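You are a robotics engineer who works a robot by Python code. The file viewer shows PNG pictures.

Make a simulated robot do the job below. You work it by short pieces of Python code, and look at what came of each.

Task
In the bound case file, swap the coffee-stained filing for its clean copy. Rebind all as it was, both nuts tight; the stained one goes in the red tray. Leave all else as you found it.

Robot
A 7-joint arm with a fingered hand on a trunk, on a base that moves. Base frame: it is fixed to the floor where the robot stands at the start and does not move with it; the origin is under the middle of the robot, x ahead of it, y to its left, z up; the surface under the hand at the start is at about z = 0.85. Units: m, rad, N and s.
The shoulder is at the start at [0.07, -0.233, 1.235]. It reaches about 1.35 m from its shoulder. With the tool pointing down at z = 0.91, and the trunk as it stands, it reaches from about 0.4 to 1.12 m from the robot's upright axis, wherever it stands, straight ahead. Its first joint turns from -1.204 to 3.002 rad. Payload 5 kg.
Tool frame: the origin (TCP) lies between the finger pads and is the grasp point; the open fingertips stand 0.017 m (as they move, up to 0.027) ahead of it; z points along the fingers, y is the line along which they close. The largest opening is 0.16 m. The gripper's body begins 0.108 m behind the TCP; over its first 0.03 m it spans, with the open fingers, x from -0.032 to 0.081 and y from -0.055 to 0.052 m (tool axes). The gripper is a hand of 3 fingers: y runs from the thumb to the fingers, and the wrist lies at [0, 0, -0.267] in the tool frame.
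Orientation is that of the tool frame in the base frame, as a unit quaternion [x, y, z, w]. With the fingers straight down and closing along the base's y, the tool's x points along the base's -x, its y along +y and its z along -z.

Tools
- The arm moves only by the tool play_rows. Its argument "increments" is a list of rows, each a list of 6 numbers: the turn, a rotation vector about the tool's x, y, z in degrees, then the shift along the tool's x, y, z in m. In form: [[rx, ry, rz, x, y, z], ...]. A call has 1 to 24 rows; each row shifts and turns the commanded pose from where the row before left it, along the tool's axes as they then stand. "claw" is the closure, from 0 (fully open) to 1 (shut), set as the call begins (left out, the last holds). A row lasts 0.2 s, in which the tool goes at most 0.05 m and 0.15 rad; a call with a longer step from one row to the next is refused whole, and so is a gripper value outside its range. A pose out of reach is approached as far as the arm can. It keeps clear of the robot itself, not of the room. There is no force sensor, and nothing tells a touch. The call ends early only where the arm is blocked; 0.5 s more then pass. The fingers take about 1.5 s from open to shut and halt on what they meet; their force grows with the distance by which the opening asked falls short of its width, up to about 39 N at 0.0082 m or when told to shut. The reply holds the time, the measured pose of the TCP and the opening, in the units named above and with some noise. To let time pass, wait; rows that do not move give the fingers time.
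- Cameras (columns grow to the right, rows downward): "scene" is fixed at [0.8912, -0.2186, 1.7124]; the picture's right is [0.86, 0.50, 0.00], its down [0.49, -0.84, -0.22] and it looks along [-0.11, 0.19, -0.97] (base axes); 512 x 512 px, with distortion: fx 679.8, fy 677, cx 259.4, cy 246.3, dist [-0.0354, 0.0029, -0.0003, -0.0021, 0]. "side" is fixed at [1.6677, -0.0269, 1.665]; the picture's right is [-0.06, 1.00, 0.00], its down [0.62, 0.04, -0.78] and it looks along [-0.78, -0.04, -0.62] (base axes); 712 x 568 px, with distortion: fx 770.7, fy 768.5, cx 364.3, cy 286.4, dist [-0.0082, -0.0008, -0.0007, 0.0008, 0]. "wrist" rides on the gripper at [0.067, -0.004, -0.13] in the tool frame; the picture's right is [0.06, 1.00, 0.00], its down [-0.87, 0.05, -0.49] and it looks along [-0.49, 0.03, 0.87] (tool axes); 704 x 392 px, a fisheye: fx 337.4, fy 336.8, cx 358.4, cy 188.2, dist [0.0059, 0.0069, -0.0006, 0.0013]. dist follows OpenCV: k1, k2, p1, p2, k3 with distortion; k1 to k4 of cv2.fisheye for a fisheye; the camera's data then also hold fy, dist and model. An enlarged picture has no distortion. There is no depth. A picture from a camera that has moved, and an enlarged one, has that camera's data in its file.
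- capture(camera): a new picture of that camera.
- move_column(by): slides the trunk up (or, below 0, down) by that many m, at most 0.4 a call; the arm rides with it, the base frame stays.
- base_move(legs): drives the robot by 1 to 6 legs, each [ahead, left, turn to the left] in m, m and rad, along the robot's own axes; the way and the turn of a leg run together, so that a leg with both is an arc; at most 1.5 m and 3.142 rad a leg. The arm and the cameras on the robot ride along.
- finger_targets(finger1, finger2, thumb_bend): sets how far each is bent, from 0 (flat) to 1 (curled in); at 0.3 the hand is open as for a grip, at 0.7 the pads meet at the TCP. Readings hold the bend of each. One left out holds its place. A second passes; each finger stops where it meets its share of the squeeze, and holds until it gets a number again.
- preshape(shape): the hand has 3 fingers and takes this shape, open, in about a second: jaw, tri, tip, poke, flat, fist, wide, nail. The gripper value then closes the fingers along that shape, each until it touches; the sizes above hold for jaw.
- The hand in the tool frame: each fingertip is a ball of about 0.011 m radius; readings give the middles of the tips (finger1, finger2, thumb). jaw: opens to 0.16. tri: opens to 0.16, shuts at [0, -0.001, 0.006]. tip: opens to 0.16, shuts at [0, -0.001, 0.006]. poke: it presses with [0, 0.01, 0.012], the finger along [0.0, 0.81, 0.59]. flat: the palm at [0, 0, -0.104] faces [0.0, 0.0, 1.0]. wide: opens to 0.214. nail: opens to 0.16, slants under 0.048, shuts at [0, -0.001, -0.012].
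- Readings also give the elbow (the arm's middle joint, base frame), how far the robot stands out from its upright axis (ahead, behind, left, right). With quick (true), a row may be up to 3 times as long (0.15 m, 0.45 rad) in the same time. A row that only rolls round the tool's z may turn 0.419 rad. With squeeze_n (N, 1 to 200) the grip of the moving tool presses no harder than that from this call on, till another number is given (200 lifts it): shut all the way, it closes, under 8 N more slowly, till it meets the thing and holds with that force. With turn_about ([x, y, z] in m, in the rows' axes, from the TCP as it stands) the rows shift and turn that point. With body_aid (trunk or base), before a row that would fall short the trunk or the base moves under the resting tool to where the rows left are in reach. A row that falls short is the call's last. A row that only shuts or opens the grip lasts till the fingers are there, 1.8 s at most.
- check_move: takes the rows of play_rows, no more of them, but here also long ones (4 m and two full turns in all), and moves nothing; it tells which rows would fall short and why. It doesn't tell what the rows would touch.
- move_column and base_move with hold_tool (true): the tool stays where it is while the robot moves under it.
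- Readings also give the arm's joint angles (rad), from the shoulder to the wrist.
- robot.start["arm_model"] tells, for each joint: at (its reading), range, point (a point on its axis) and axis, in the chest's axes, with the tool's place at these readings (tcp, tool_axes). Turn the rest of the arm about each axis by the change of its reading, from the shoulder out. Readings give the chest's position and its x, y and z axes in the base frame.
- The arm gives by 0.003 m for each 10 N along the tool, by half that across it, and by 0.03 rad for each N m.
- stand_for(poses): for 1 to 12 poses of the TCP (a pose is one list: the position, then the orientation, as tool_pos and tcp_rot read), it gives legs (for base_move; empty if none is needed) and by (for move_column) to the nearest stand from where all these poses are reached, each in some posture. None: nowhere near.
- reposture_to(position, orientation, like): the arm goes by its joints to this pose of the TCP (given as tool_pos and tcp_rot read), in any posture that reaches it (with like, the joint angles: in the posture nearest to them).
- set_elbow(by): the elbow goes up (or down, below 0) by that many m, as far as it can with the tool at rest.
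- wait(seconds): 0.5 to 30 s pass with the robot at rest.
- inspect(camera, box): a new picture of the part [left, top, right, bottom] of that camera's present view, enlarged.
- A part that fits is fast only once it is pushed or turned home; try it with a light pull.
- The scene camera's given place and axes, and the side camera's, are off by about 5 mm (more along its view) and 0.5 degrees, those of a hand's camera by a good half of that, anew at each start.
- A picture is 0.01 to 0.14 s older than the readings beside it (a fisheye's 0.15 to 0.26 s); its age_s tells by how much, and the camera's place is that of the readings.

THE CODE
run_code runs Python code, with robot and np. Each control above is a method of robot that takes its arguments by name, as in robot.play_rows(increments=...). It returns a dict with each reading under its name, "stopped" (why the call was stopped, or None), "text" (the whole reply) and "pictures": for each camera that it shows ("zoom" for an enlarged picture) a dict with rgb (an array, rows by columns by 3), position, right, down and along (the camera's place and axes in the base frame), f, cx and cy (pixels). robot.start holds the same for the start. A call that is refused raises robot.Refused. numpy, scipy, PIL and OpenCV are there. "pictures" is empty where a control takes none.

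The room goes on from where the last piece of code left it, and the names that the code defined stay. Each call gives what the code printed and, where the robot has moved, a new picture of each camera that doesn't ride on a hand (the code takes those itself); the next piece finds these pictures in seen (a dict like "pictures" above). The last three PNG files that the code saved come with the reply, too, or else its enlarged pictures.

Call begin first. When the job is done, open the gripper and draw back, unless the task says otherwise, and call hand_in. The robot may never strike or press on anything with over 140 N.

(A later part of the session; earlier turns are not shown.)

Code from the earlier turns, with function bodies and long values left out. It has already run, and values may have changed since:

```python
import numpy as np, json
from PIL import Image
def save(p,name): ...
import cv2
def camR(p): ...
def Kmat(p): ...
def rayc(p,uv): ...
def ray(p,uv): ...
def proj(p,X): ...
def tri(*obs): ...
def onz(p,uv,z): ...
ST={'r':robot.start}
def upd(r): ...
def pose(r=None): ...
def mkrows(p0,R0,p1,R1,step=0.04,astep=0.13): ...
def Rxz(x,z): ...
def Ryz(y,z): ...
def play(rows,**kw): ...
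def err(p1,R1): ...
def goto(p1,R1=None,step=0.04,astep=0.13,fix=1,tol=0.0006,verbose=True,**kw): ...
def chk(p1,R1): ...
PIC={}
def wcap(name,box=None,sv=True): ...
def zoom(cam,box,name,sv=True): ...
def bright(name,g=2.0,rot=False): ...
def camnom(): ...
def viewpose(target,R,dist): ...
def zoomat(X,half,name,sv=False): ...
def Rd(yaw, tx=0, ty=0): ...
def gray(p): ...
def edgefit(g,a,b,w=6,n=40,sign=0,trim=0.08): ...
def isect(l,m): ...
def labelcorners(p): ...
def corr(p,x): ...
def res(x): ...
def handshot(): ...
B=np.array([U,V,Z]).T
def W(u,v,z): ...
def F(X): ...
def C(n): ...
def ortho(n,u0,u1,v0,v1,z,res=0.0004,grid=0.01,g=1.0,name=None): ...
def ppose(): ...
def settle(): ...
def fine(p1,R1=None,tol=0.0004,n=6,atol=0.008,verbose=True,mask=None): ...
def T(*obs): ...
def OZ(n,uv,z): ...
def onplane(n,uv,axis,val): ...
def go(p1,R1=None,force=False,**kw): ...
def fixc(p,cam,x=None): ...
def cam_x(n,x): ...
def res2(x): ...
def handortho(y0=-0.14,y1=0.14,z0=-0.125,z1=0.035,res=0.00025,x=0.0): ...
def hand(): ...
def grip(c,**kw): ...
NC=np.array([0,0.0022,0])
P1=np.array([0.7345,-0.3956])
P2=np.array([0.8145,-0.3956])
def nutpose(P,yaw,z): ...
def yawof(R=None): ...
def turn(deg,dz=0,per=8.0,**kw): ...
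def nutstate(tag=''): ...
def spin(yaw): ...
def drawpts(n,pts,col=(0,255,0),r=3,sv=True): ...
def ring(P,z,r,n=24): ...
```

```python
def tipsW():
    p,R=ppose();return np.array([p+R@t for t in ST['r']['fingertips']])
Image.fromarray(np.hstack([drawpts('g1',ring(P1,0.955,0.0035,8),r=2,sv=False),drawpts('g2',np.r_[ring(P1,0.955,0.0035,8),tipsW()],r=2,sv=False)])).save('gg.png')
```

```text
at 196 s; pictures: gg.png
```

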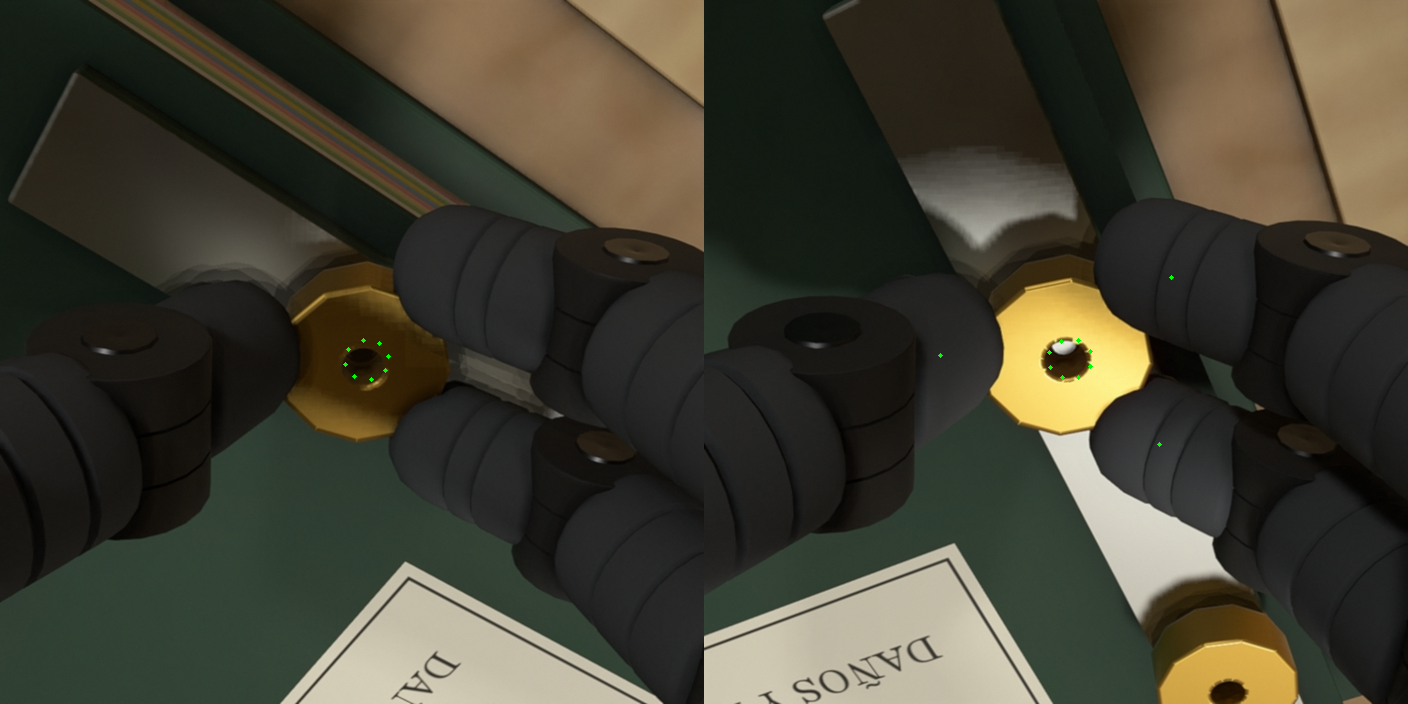

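```python
turn(15,per=5);settle();nutstate();ST['yaw']=167
zoomat(W(*P1,0.955),60,'g1',True)
zoom('side',[320,280,380,335],'g3')
```

```text
t 197.1 axis at [ 0.7338 -0.3963  0.959 ] yaw 166.9 tilt [0.02 0.07] q [1.717, 0.391, -2.066, 1.553, -1.133, 0.136, 1.011] gap 0.0173
at 197 s; pictures: scene, side, g1.png, g3.png
```

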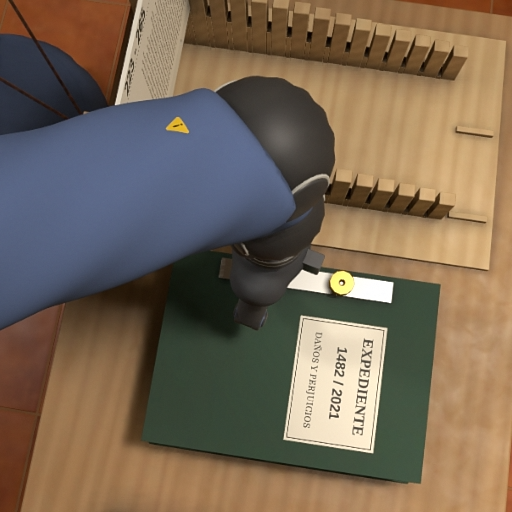

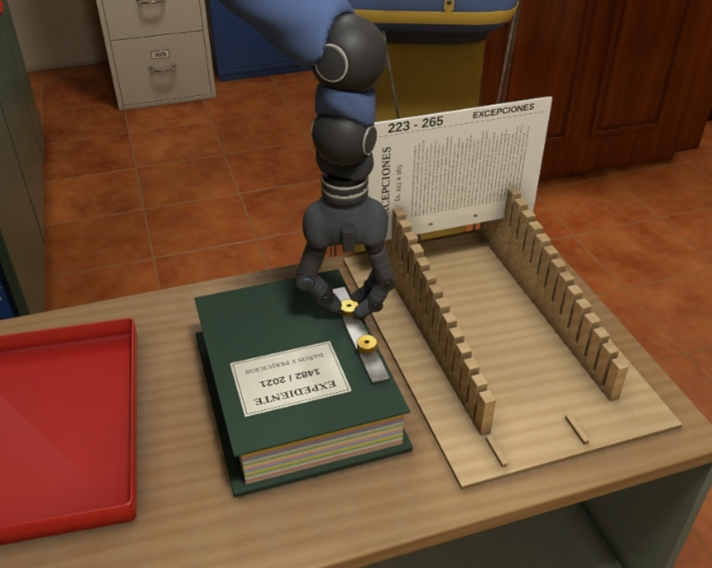

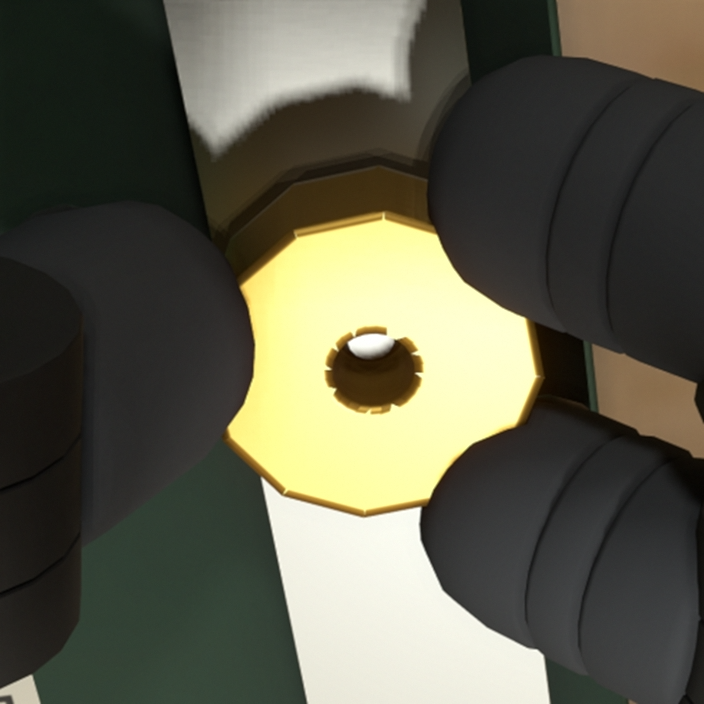

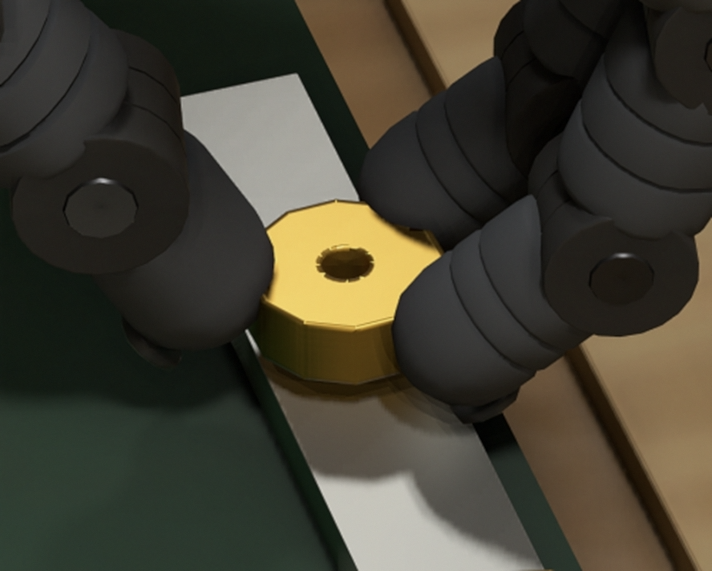

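```python
def nutz(P,z0=0.957,name='nz'):
    c=proj(C('D0'),W(P[0],P[1],z0))[0];zoom('side',[c[0]-30,c[1]-25,c[0]+30,c[1]+25],name,False);cm=C(name)
    a=np.asarray(cm['rgb']).astype(float);yel=((a[...,0]>110)&(a[...,0]-a[...,2]>65)&(a[...,1]>0.62*a[...,0])).astype(np.uint8)
    yel=cv2.morphologyEx(yel,cv2.MORPH_OPEN,np.ones((5,5),np.uint8))
    cs,h=cv2.findContours(yel,cv2.RETR_CCOMP,cv2.CHAIN_APPROX_NONE);best=None;c0=proj(cm,W(P[0],P[1],z0))[0]
    for k,cc in enumerate(cs):
        if h[0][k][3]>=0 and 400<cv2.contourArea(cc)<4000:
            e=cv2.fitEllipse(cc)
            if best is None or np.linalg.norm(np.array(e[0])-c0)<np.linalg.norm(np.array(best[0])-c0):best=e
    if best is None:print('no hole');return None
    X=onplane(name,best[0],0,P[0]);print('nut top',X,np.round(best[1],1));return X
nutz(P1)
print(nutz(P2))
turn(203,dz=0.001,squeeze_n=15);settle();nutstate();ST['yaw']=370
grip(0.72);nutstate()
nutz(P1);save(PIC['nz'],'nz.png')
zoomat(W(*P1,0.955),60,'g1',True)
```

```text
nut top [ 0.7345 -0.3956  0.9544] [36.2 61.2]
nut top [ 0.8145 -0.3957  0.9545] [40.4 65. ]
[ 0.8145 -0.3957  0.9545]
 t 203.4 axis at [ 0.7365 -0.3947  0.9602] yaw 10.0 tilt [0.32 0.01] q [1.798, 0.342, -2.208, 1.576, -1.007, 0.202, -2.468] gap 0.0173
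jaw gap 0.0455 bend [0.59, 0.59, 0.59] tips [[0.0151, 0.0327, 0.0055], [-0.015, 0.0332, 0.0057], [0.0002, -0.0339, 0.0048]]
 t 205.2 axis at [ 0.7349 -0.3941  0.9596] yaw 9.9 tilt [0.16 0.04] q [1.798, 0.342, -2.21, 1.574, -1.009, 0.202, -2.468] gap 0.0455
nut top [ 0.7345 -0.3957  0.9551] [36.8 63.4]
at 205 s; pictures: scene, side, nz.png, g1.png
```

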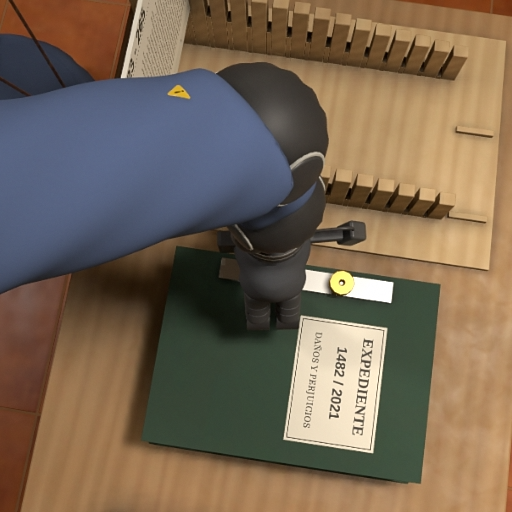

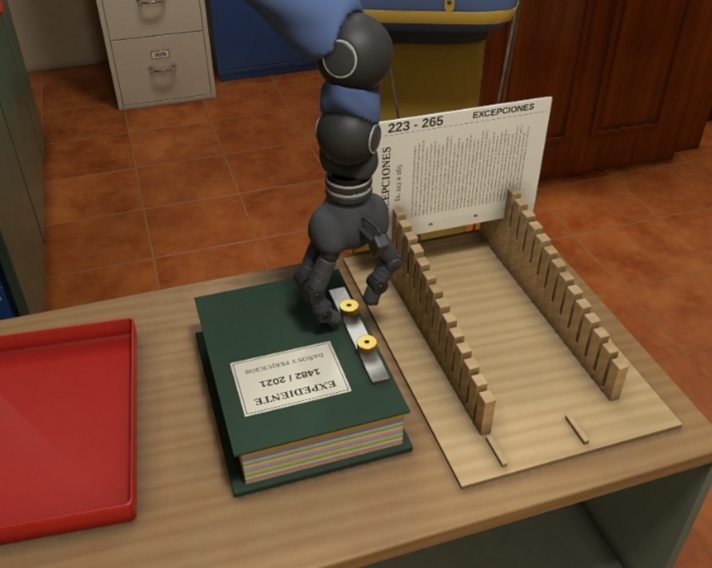

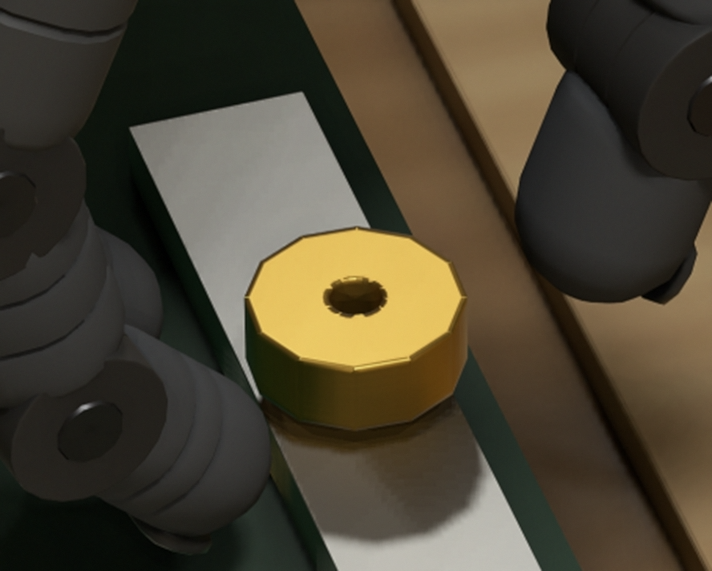

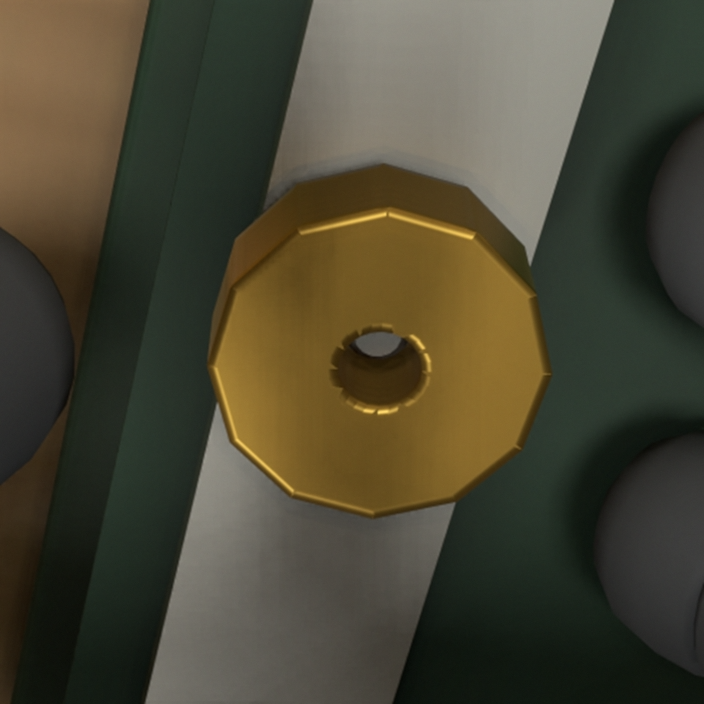

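```python
TURNED={1:250.,2:0.}
def stroke(P,k,ztop,y0=100,y1=370,sq=15,pitch=0.001,release=True):
    spin(y0)
    p,R=nutpose(P,y0,max(0.9597,ztop+0.003));go(p,R,verbose=False);fine(p,R,tol=0.0006,n=3,verbose=False)
    play([[0,0,0,0,0,0]],claw=1.0,squeeze_n=sq);g=ST['r']['finger_gap']
    r=turn(y1-y0,dz=pitch*(y1-y0)/360);settle();ST['yaw']=y1;TURNED[k]+=y1-y0
    p,R=ppose();print('turned',TURNED[k],'gap',g,ST['r']['finger_gap'],'axis',F(p+R@NC),'yaw %.1f'%yawof(R))
    if release:play([[0,0,0,0,0,0]],claw=0.72);settle()
    return nutz(P,ztop)
zt=0.9551
for i in range(4):
    X=stroke(P1,1,zt)
    if X is None:break
    zt=X[2]
save(PIC['nz'],'nz.png')
```

```text
turned 520.0 gap 0.0178 0.0182 axis [ 0.7355 -0.3929  0.9586] yaw 10.3
nut top [ 0.7345 -0.3957  0.9559] [38.1 62.7]
turned 790.0 gap 0.0176 0.0165 axis [ 0.7357 -0.3944  0.96  ] yaw 10.0
nut top [ 0.7345 -0.3957  0.9567] [37.7 62.1]
turned 1060.0 gap 0.0275 0.0142 axis [ 0.7352 -0.3932  0.9594] yaw 10.5
nut top [ 0.7345 -0.3957  0.9575] [37.  61.3]
turned 1330.0 gap 0.0157 0.0167 axis [ 0.7341 -0.3945  0.9614] yaw 10.5
nut top [ 0.7345 -0.3957  0.9583] [36.4 62.3]
at 284 s; pictures: scene, side, nz.png
```

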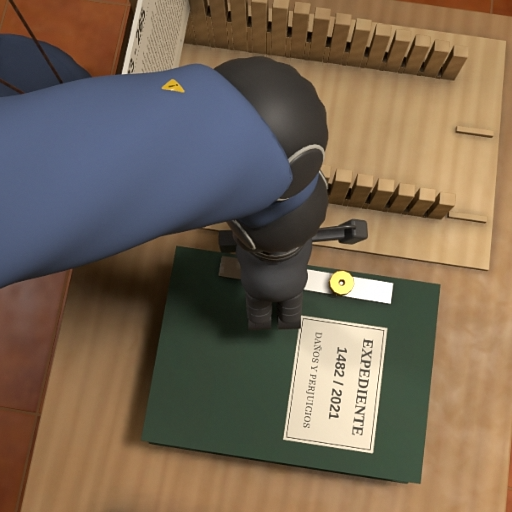

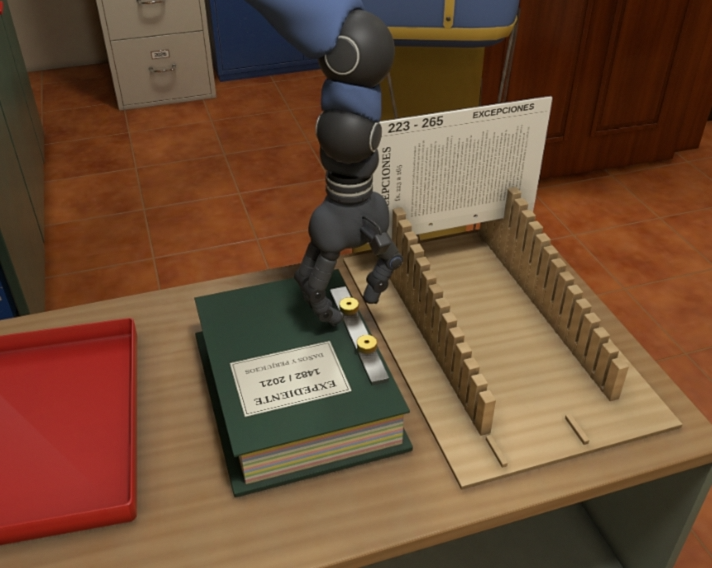

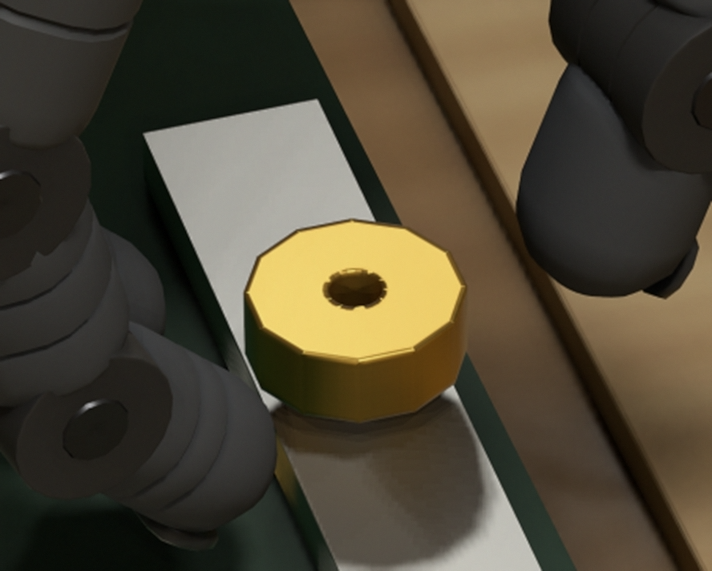

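```python
def shiftw(d,n=1,**kw):
    R=ppose()[1];r=play([[0,0,0]+[float(x) for x in R.T@(B@np.array(d,float))/n]]*n,**kw);settle();return r
def stroke(P,k,ztop,y0=100,y1=370,sq=15,pitch=0.00105,test=True):
    spin(y0)
    p,R=nutpose(P,y0,max(0.9597,ztop+0.002));go(p,R,verbose=False);fine(p,R,tol=0.0006,n=3,verbose=False)
    play([[0,0,0,0,0,0]],claw=1.0,squeeze_n=sq);settle();g=ST['r']['finger_gap']
    r=turn(y1-y0,dz=pitch*(y1-y0)/360);settle();ST['yaw']=y1;TURNED[k]+=y1-y0
    p,R=ppose();print('turned',TURNED[k],'gap',g,ST['r']['finger_gap'],'axis',F(p+R@NC),'yaw %.1f'%yawof(R))
    ze=ztop+pitch*(y1-y0)/360
    if test:
        shiftw([0,0,0.003]);X=nutz(P,ze);print('   tool z',pose()[0][2])
        if X is None or X[2]>ze+0.001:return 'free',X
        shiftw([0,0,-0.003])
    play([[0,0,0,0,0,0]],claw=0.72);settle()
    return 'on',nutz(P,ze)
for i in range(5):
    s_,X=stroke(P1,1,zt)
    if X is None or s_=='free':break
    if abs(X[2]-zt-0.0008)>0.0004:zt=X[2];break
    zt=X[2]
print(s_);save(PIC['nz'],'nz.png')
```

```text
turned 1600.0 gap 0.0145 0.0139 axis [ 0.7356 -0.3938  0.9615] yaw 10.5
nut top [ 0.7345 -0.3973  0.9621] [35.8 61.1]
   tool z 0.9624
free
at 303 s; pictures: scene, side, nz.png
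```

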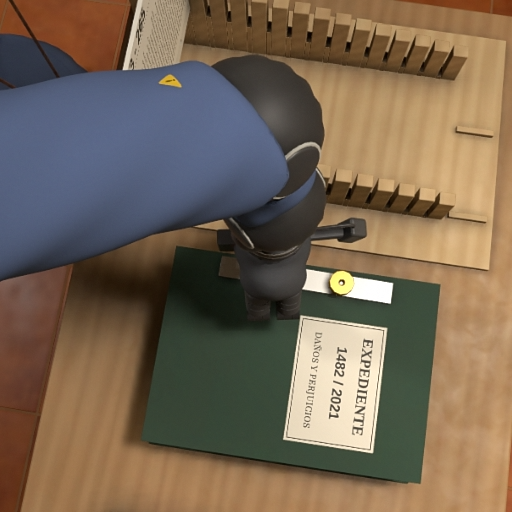

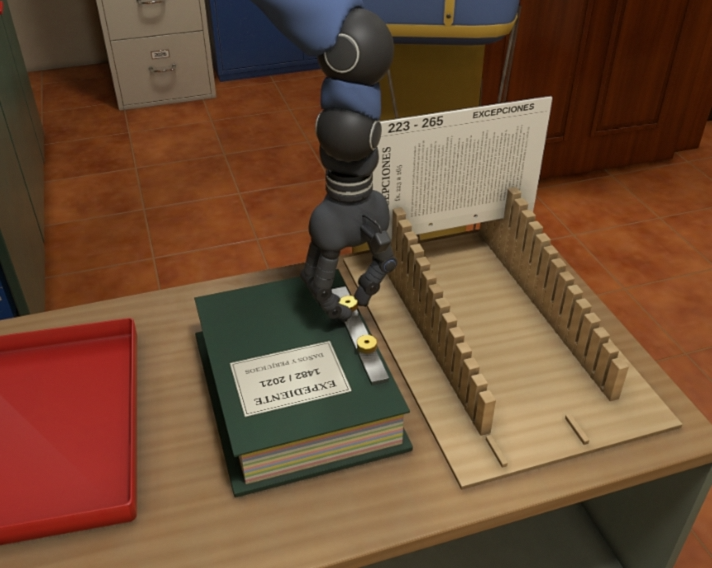

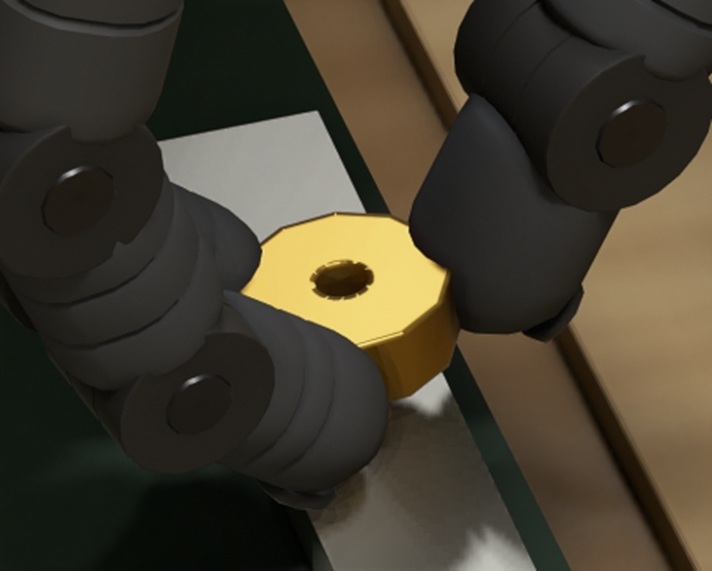

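```python
shiftw([0,0,0.008],4);hand();shiftw([0,0,0.02],4);hand()
zoom('side',[300,240,400,340],'g3')
p,R=ppose();zoomat(p+R@[0,0,0.005],90,'g1',True)
```

```text
jaw gap 0.0144 bend [0.66, 0.65, 0.67] tips [[0.0148, 0.0203, 0.0067], [-0.0152, 0.0194, 0.0072], [-0.0001, -0.0169, 0.0037]]
jaw gap 0.0144 bend [0.66, 0.65, 0.67] tips [[0.0148, 0.0203, 0.0067], [-0.0152, 0.0194, 0.0072], [-0.0001, -0.0169, 0.0037]]
at 306 s; pictures: scene, side, g3.png, g1.png
```

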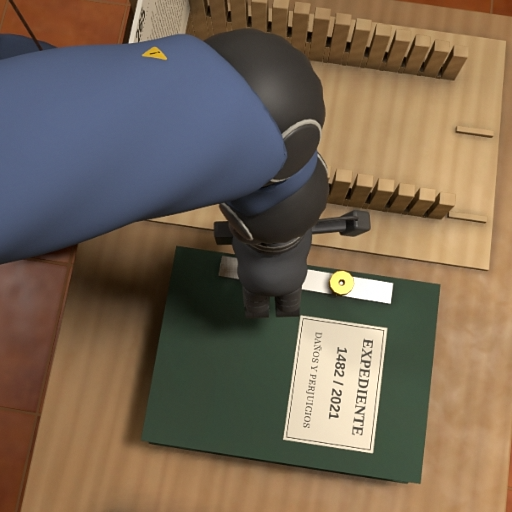

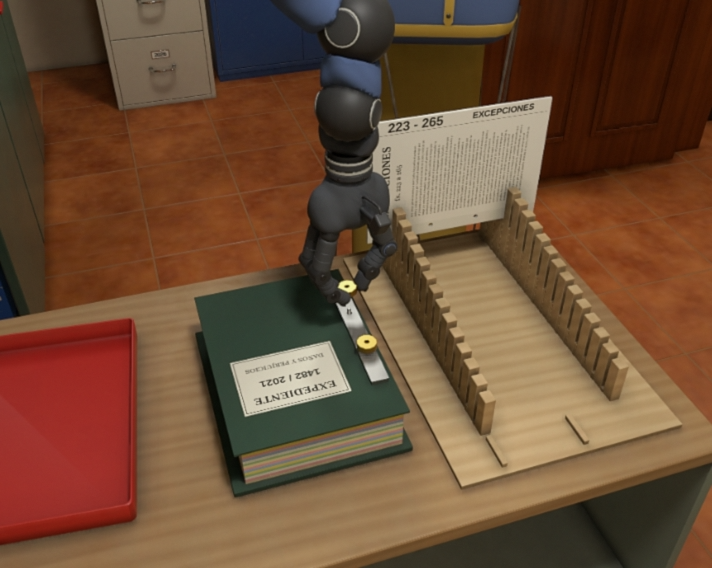

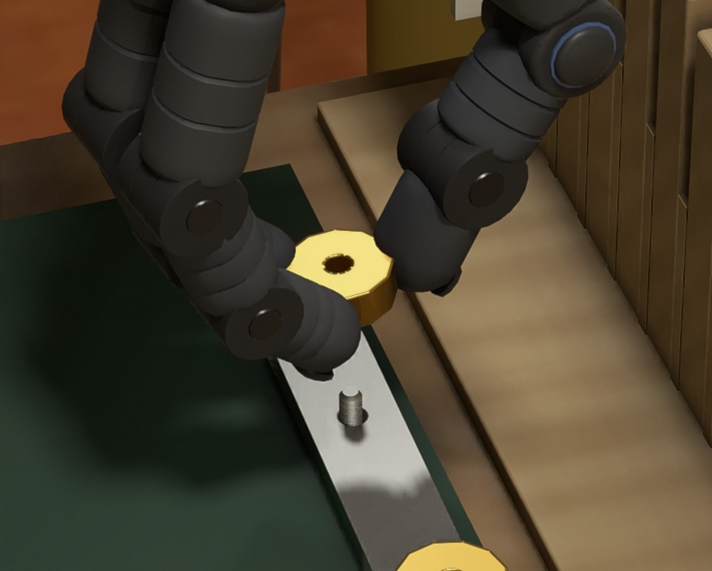

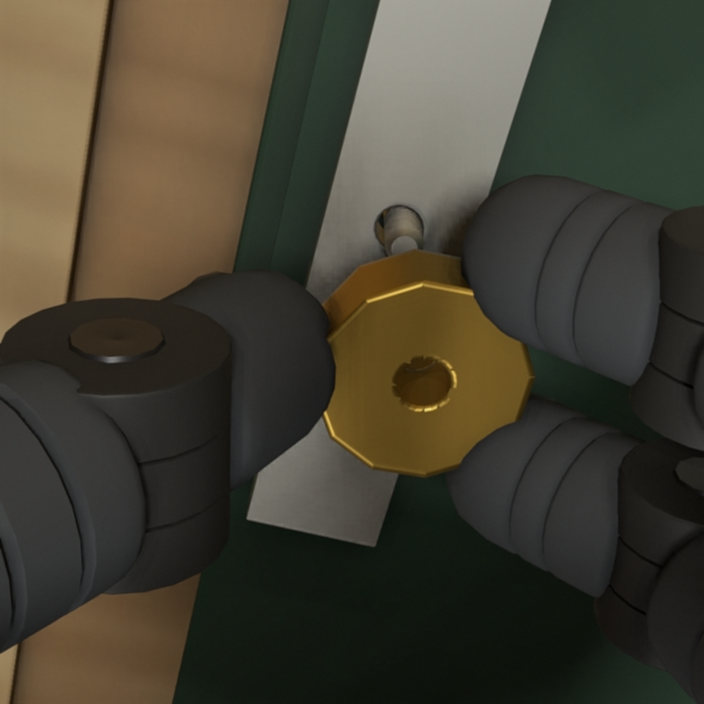

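```python
spin(180)
NP={1:np.array([0.553,-0.47]),2:np.array([0.553,-0.58])}
p,R=nutpose(NP[1],180,1.0);go(p,R)
p,R=nutpose(NP[1],180,0.885);go(p,R,step=0.03)
zoomat(p+R@[0,0,0.01],110,'g2',True)
p,R=nutpose(NP[1],180,0.8705);go(p,R,step=0.005,f=True);hand()
zoomat(p+R@[0,0,0.01],110,'g1',True)
```

```text
t 311.1 at [ 0.5523 -0.4751  0.9986] err [0.7 2.9 1.4] deg [ 0.23 -0.04  0.13] q [1.785, 0.749, -2.0, 1.981, -1.255, 0.028, 0.827] gap 0.0144
t 312.8 at [ 0.554  -0.4685  0.885 ] err [-1.  -3.7  0. ] deg [-0.23  0.04  0.01] q [1.623, 0.707, -2.056, 1.894, -1.131, -0.106, 0.777] gap 0.0143
t 315.9 at [ 0.5529 -0.4723  0.8705] err [0.1 0.1 0. ] deg [-0.12  0.02  0.05] n 1 q [1.602, 0.709, -2.059, 1.88, -1.115, -0.12, 0.761] gap 0.0144
jaw gap 0.0144 bend [0.66, 0.66, 0.67] tips [[0.0146, 0.018, 0.0059], [-0.0152, 0.0187, 0.0071], [-0.0005, -0.0177, 0.0043]]
at 316 s; pictures: scene, side, g2.png, g1.png
```

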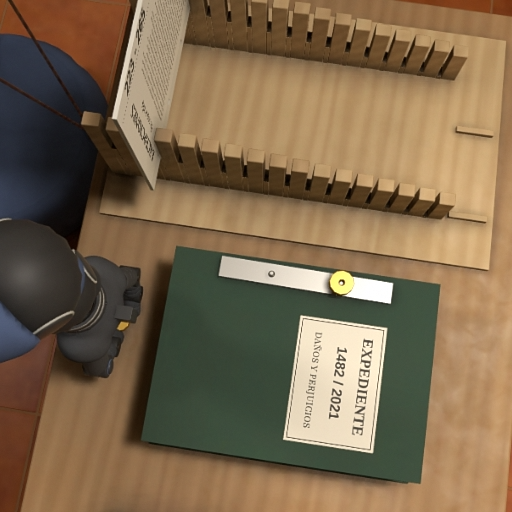

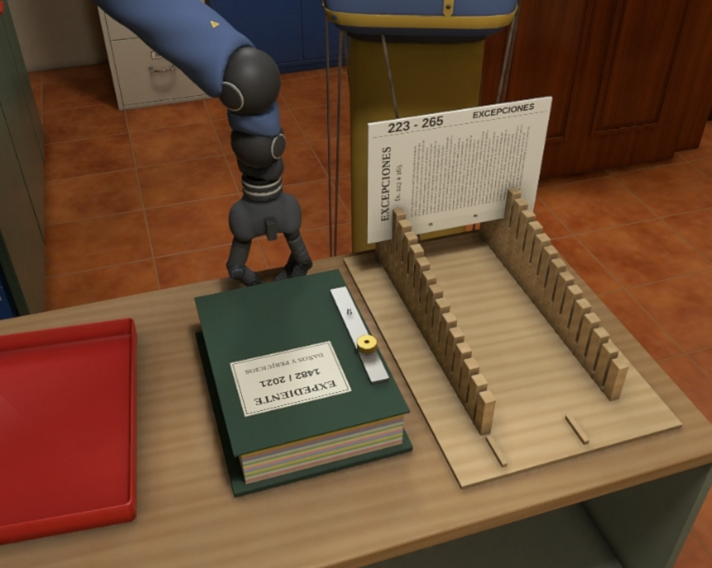

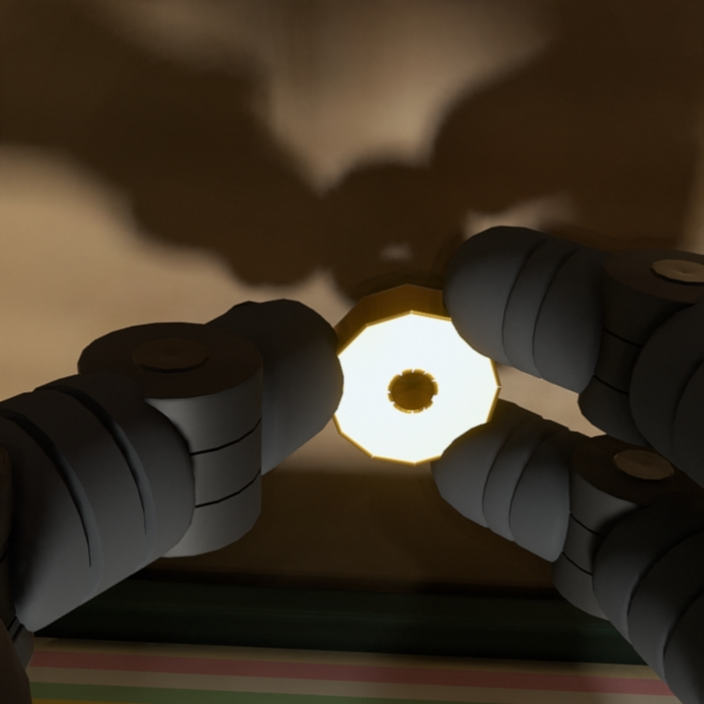

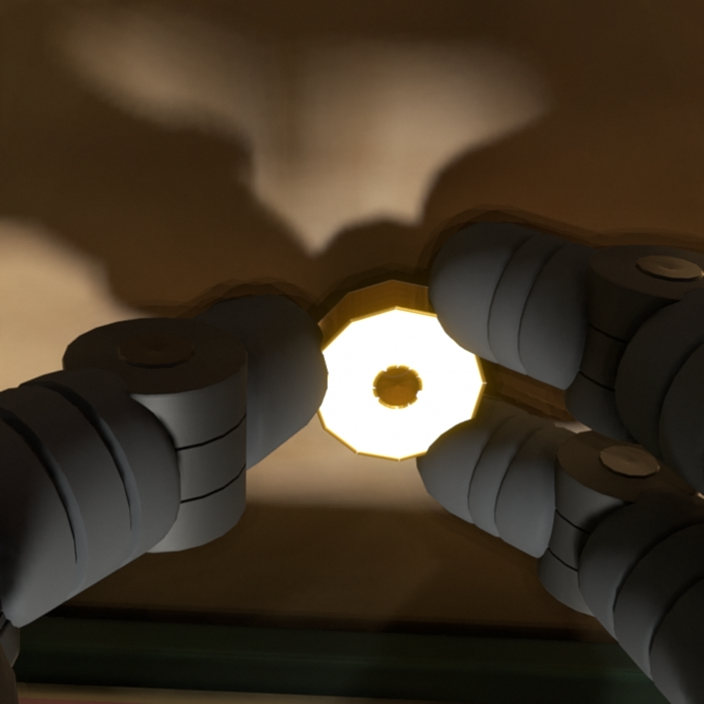

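```python
shiftw([0,0,-0.0012]);print(F(pose()[0]))
grip(0.72);shiftw([0,0,0.03],3)
zoomat(W(*NP[1],0.865),90,'g1',True)
go(W(0.555,-0.47,1.02),Rd(180))
go(*nutpose(P2,180,1.02));ST['yaw']=180;spin(100)
go(*nutpose(P2,100,0.975),f=True)
zoomat(W(*P2,0.955),90,'g2');a=drawpts('g2',np.r_[ring(P2,0.955,0.0135),ring(P2,0.955,0.0035,8)],r=2)
```

```text
[ 0.5548 -0.4724  0.8699]
jaw gap 0.0453 bend [0.59, 0.59, 0.58] tips [[0.0156, 0.0331, 0.0063], [-0.0148, 0.0335, 0.0075], [0.0001, -0.0355, 0.0053]]
t 322.1 at [ 0.5568 -0.4688  1.0193] err [-1.8 -1.2  0.7] deg [-0.02 -0.11 -0.46] q [1.78, 0.744, -1.984, 1.983, -1.264, 0.03, 0.827] gap 0.0453
t 324.5 at [ 0.8146 -0.4016  1.0211] err [-0.1  3.8 -1.1] deg [-0.27 -0.18  0.01] q [1.758, 0.291, -2.033, 1.325, -1.213, 0.269, 0.665] gap 0.0453
t 333.2 at [ 0.8133 -0.3971  0.9747] err [-1.   1.1  0.3] deg [-0.13 -0.23  0.22] n 5 q [1.674, 0.295, -1.972, 1.302, -1.237, 0.19, 2.039] gap 0.0453
at 333 s; pictures: scene, side, g1.png, g2.png
```

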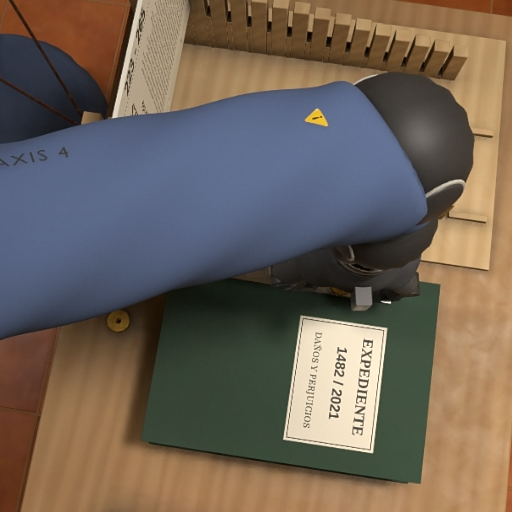

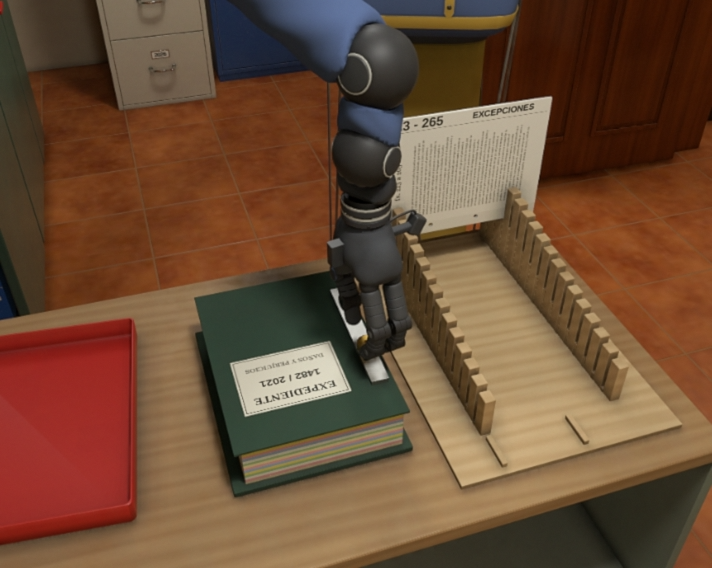

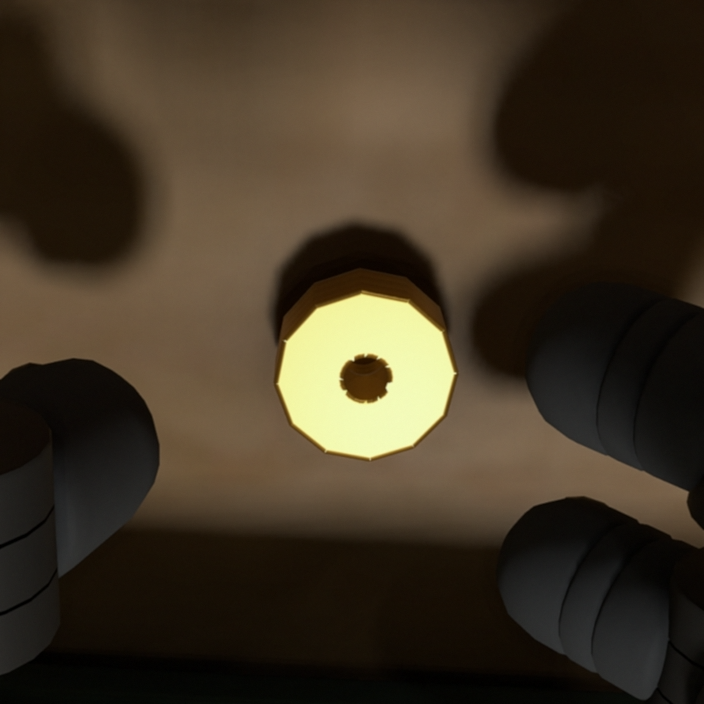

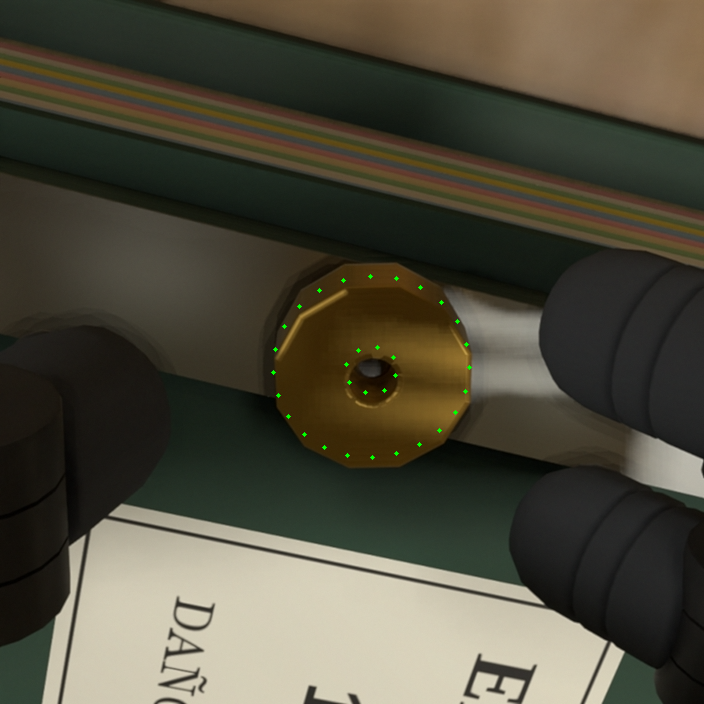

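```python
zt=0.9545
for i in range(6):
    s_,X=stroke(P2,2,zt,y0=100,y1=370,sq=22 if i==0 else 15,test=i>=4)
    if X is None or s_=='free':break
    if abs(X[2]-zt-0.0008)>0.0004:zt=X[2];break
    zt=X[2]
print(s_);save(PIC['nz'],'nz.png')
```

```text
turned 270.0 gap 0.0163 0.0165 axis [ 0.8142 -0.3949  0.9601] yaw 10.3
nut top [ 0.8145 -0.3957  0.9557] [41.2 66.4]
turned 540.0 gap 0.0156 0.0173 axis [ 0.8153 -0.3946  0.9589] yaw 10.3
nut top [ 0.8145 -0.3957  0.9564] [41.9 64.8]
turned 810.0 gap 0.0168 0.016 axis [ 0.8143 -0.3953  0.9606] yaw 10.4
nut top [ 0.8145 -0.3957  0.9572] [42.4 66.2]
turned 1080.0 gap 0.0153 0.0152 axis [ 0.8155 -0.3951  0.9598] yaw 10.6
nut top [ 0.8145 -0.3958  0.958 ] [42.  65.5]
turned 1350.0 gap 0.0162 0.0185 axis [ 0.8153 -0.3945  0.9611] yaw 10.4
nut top [ 0.8145 -0.3957  0.9588] [41.6 66.8]
   tool z 0.9616
nut top [ 0.8145 -0.3957  0.9588] [41.4 67. ]
turned 1620.0 gap 0.0155 0.0164 axis [ 0.8145 -0.3944  0.9591] yaw 10.5
nut top [ 0.8145 -0.3963  0.9619] [41.5 64.1]
   tool z 0.9628
free
at 453 s; pictures: scene, side, nz.png
```

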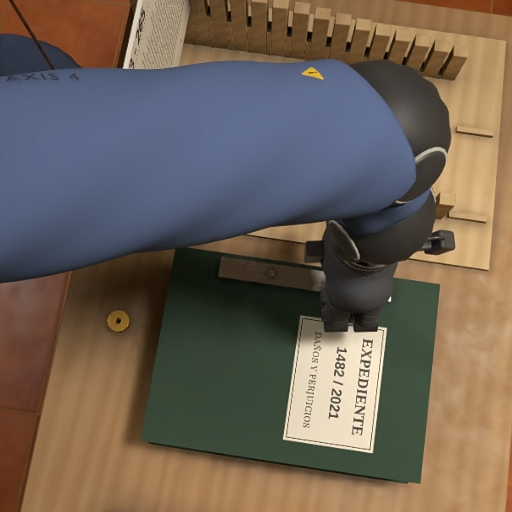

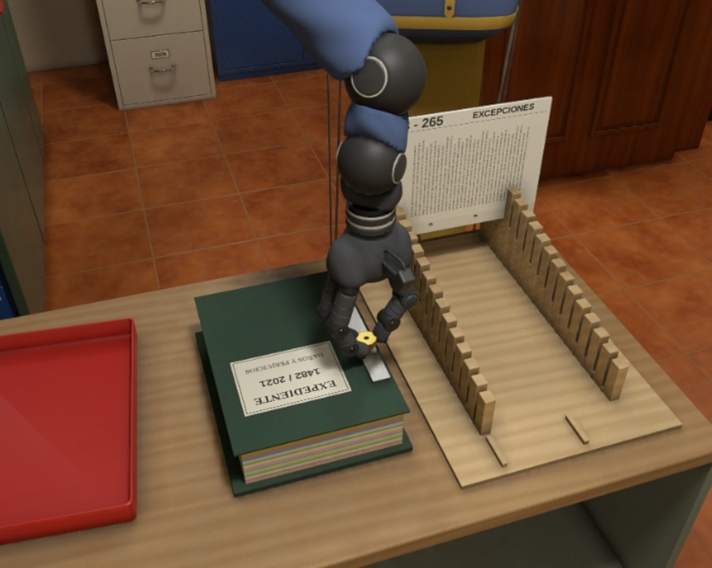

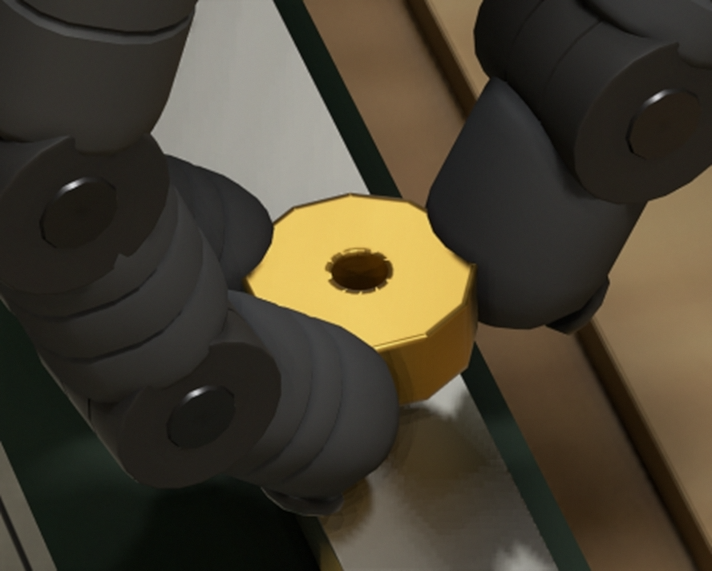

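```python
shiftw([0,0,0.008],4);shiftw([0,0,0.03],4);hand()
spin(180)
p,R=nutpose(NP[2],180,1.0);go(p,R)
p,R=nutpose(NP[2],180,0.88);go(p,R,step=0.03)
p,R=nutpose(NP[2],180,0.870);go(p,R,step=0.005,f=True);hand()
grip(0.72);shiftw([0,0,0.03],3)
zoomat(W(*NP[2],0.865),90,'g1',True)
go(W(0.555,-0.58,1.03),Rd(180))
R=Rd(180,0,0);go(W(0.7745,-0.44,1.02),R)
R=Rd(270,0,0);go(W(0.7745,-0.42,1.0),R)
zoomat(W(0.7745,-0.396,0.94),150,'b1',True)
```

```text
jaw gap 0.0158 bend [0.66, 0.66, 0.67] tips [[0.0155, 0.0189, 0.0067], [-0.0146, 0.0188, 0.0054], [0.0002, -0.0177, 0.0048]]
t 461.5 at [ 0.5543 -0.5814  0.9999] err [-1.3 -0.8  0.1] deg [ 0.02  0.11 -0.1 ] q [1.806, 0.845, -2.075, 1.859, -1.211, 0.051, 0.604] gap 0.0152
t 463.2 at [ 0.5514 -0.5826  0.8787] err [1.6 0.4 1.3] deg [ 0.02  0.11 -0.21] q [1.658, 0.806, -2.128, 1.773, -1.077, -0.044, 0.559] gap 0.0153
t 470.4 at [ 0.5519 -0.5826  0.8703] err [ 1.1  0.4 -0.3] deg [-0.04  0.    0.27] n 5 q [1.642, 0.806, -2.124, 1.766, -1.07, -0.051, 0.562] gap 0.0153
jaw gap 0.0153 bend [0.66, 0.66, 0.67] tips [[0.0148, 0.0191, 0.005], [-0.0153, 0.0179, 0.0058], [0.0002, -0.0177, 0.0048]]
jaw gap 0.0437 bend [0.59, 0.59, 0.59] tips [[0.015, 0.0331, 0.0068], [-0.0149, 0.0326, 0.0065], [-0.0003, -0.0348, 0.0054]]
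t 475.6 at [ 0.5547 -0.5784  1.0291] err [ 0.3 -1.6  0.9] deg [ 0.43 -0.2   0.26] q [1.833, 0.846, -2.049, 1.869, -1.262, 0.073, 0.62] gap 0.0438
t 478.1 at [ 0.7775 -0.4387  1.0204] err [-3.  -1.3 -0.4] deg [-0.13 -0.09 -0.1 ] q [1.74, 0.398, -1.988, 1.424, -1.244, 0.199, 0.646] gap 0.0438
t 481.7 at [ 0.7734 -0.4203  0.9999] err [1.1 0.3 0.1] deg [-0.22 -0.29  0.25] q [1.826, 0.33, -2.189, 1.463, -1.063, 0.293, -0.813] gap 0.0438
at 482 s; pictures: scene, side, g1.png, b1.png
```

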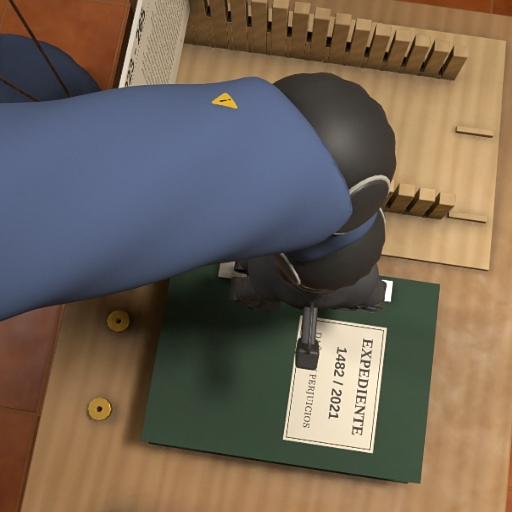

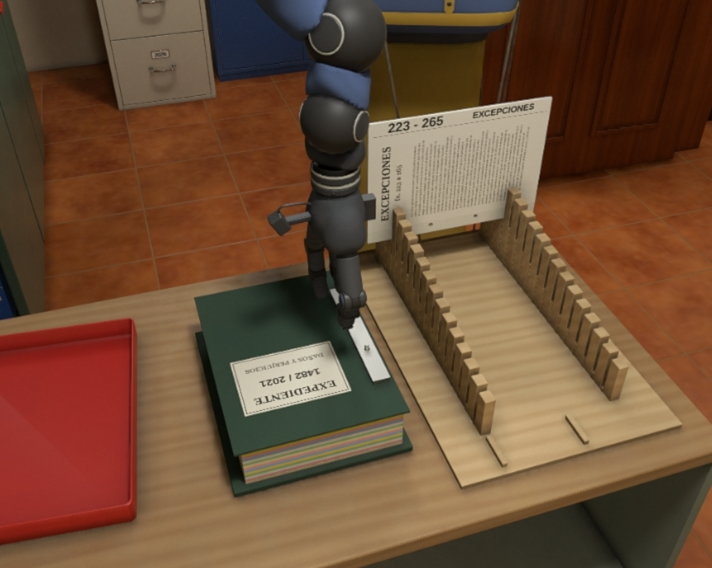

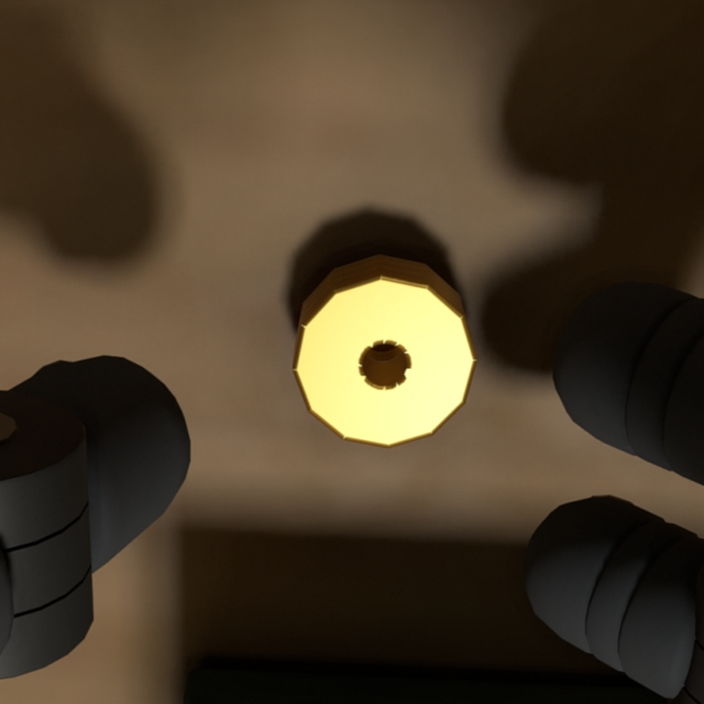

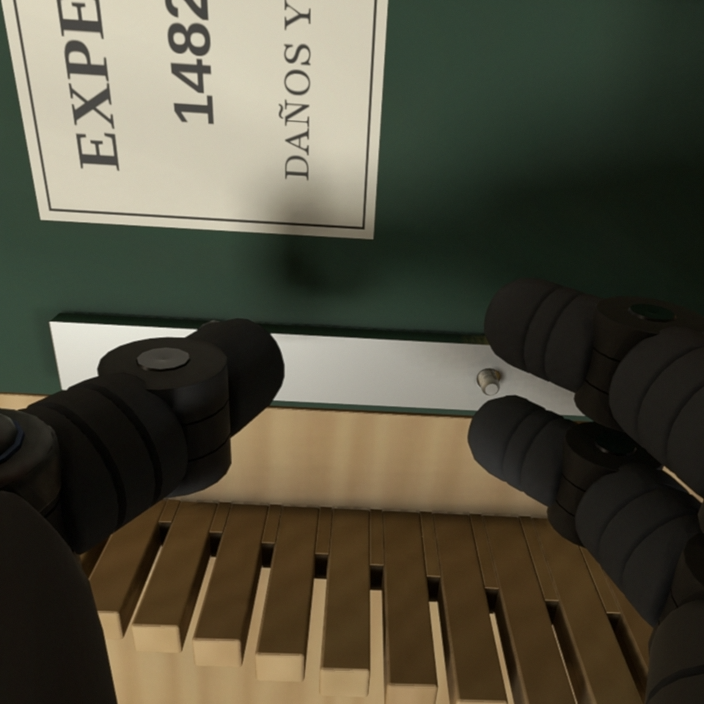

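```python
go(W(0.7745,-0.3956,1.0),Rd(180));ST['yaw']=180
upd(robot.preshape(shape='nail'));grip(0.76,squeeze_n=12)
go(W(0.7745,-0.3956,0.945),Rd(180),f=True)
zoomat(W(0.7745,-0.396,0.94),150,'b1')
def rect(u0,u1,v0,v1,z,n=8):
    t=np.linspace(0,1,n);return np.array([W(u0+(u1-u0)*a,v,z) for a in t for v in(v0,v1)]+[W(u,v0+(v1-v0)*a,z) for a in t for u in(u0,u1)])
drawpts('b1',np.r_[rect(0.6745,0.8745,-0.4076,-0.3836,0.94),ring(P1,0.95,0.002,6),ring(P2,0.95,0.002,6)],r=2)
go(W(0.7745,-0.3956,0.932),Rd(180),step=0.005,f=True);hand()
zoom('side',[300,260,420,380],'g3')
```

```text
t 485.2 at [ 0.7729 -0.3966  1.0005] err [ 1.6  1.  -0.5] deg [-0.11  0.02 -0.32] q [1.717, 0.36, -1.983, 1.45, -1.227, 0.175, 0.709] gap 0.0438
nail gap 0.0384 bend [0.65, 0.65, 0.5] tips [[0.0156, 0.029, -0.0122], [-0.0149, 0.0295, -0.0119], [-0.0008, -0.0303, -0.0137]]
t 496.9 at [ 0.7742 -0.394   0.9446] err [ 0.3 -1.6  0.4] deg [0.2  0.12 0.1 ] n 5 q [1.658, 0.34, -2.009, 1.414, -1.18, 0.133, 0.709] gap 0.0384
t 504.3 at [ 0.7741 -0.395   0.9316] err [ 0.4 -0.6  0.4] deg [-0.1  -0.02  0.05] n 5 q [1.639, 0.339, -2.007, 1.403, -1.171, 0.127, 0.7] gap 0.0384
nail gap 0.0384 bend [0.65, 0.65, 0.5] tips [[0.0156, 0.029, -0.0122], [-0.0149, 0.0295, -0.0119], [-0.0008, -0.0303, -0.0137]]
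at 504 s; pictures: scene, side, b1.png, g3.png
```

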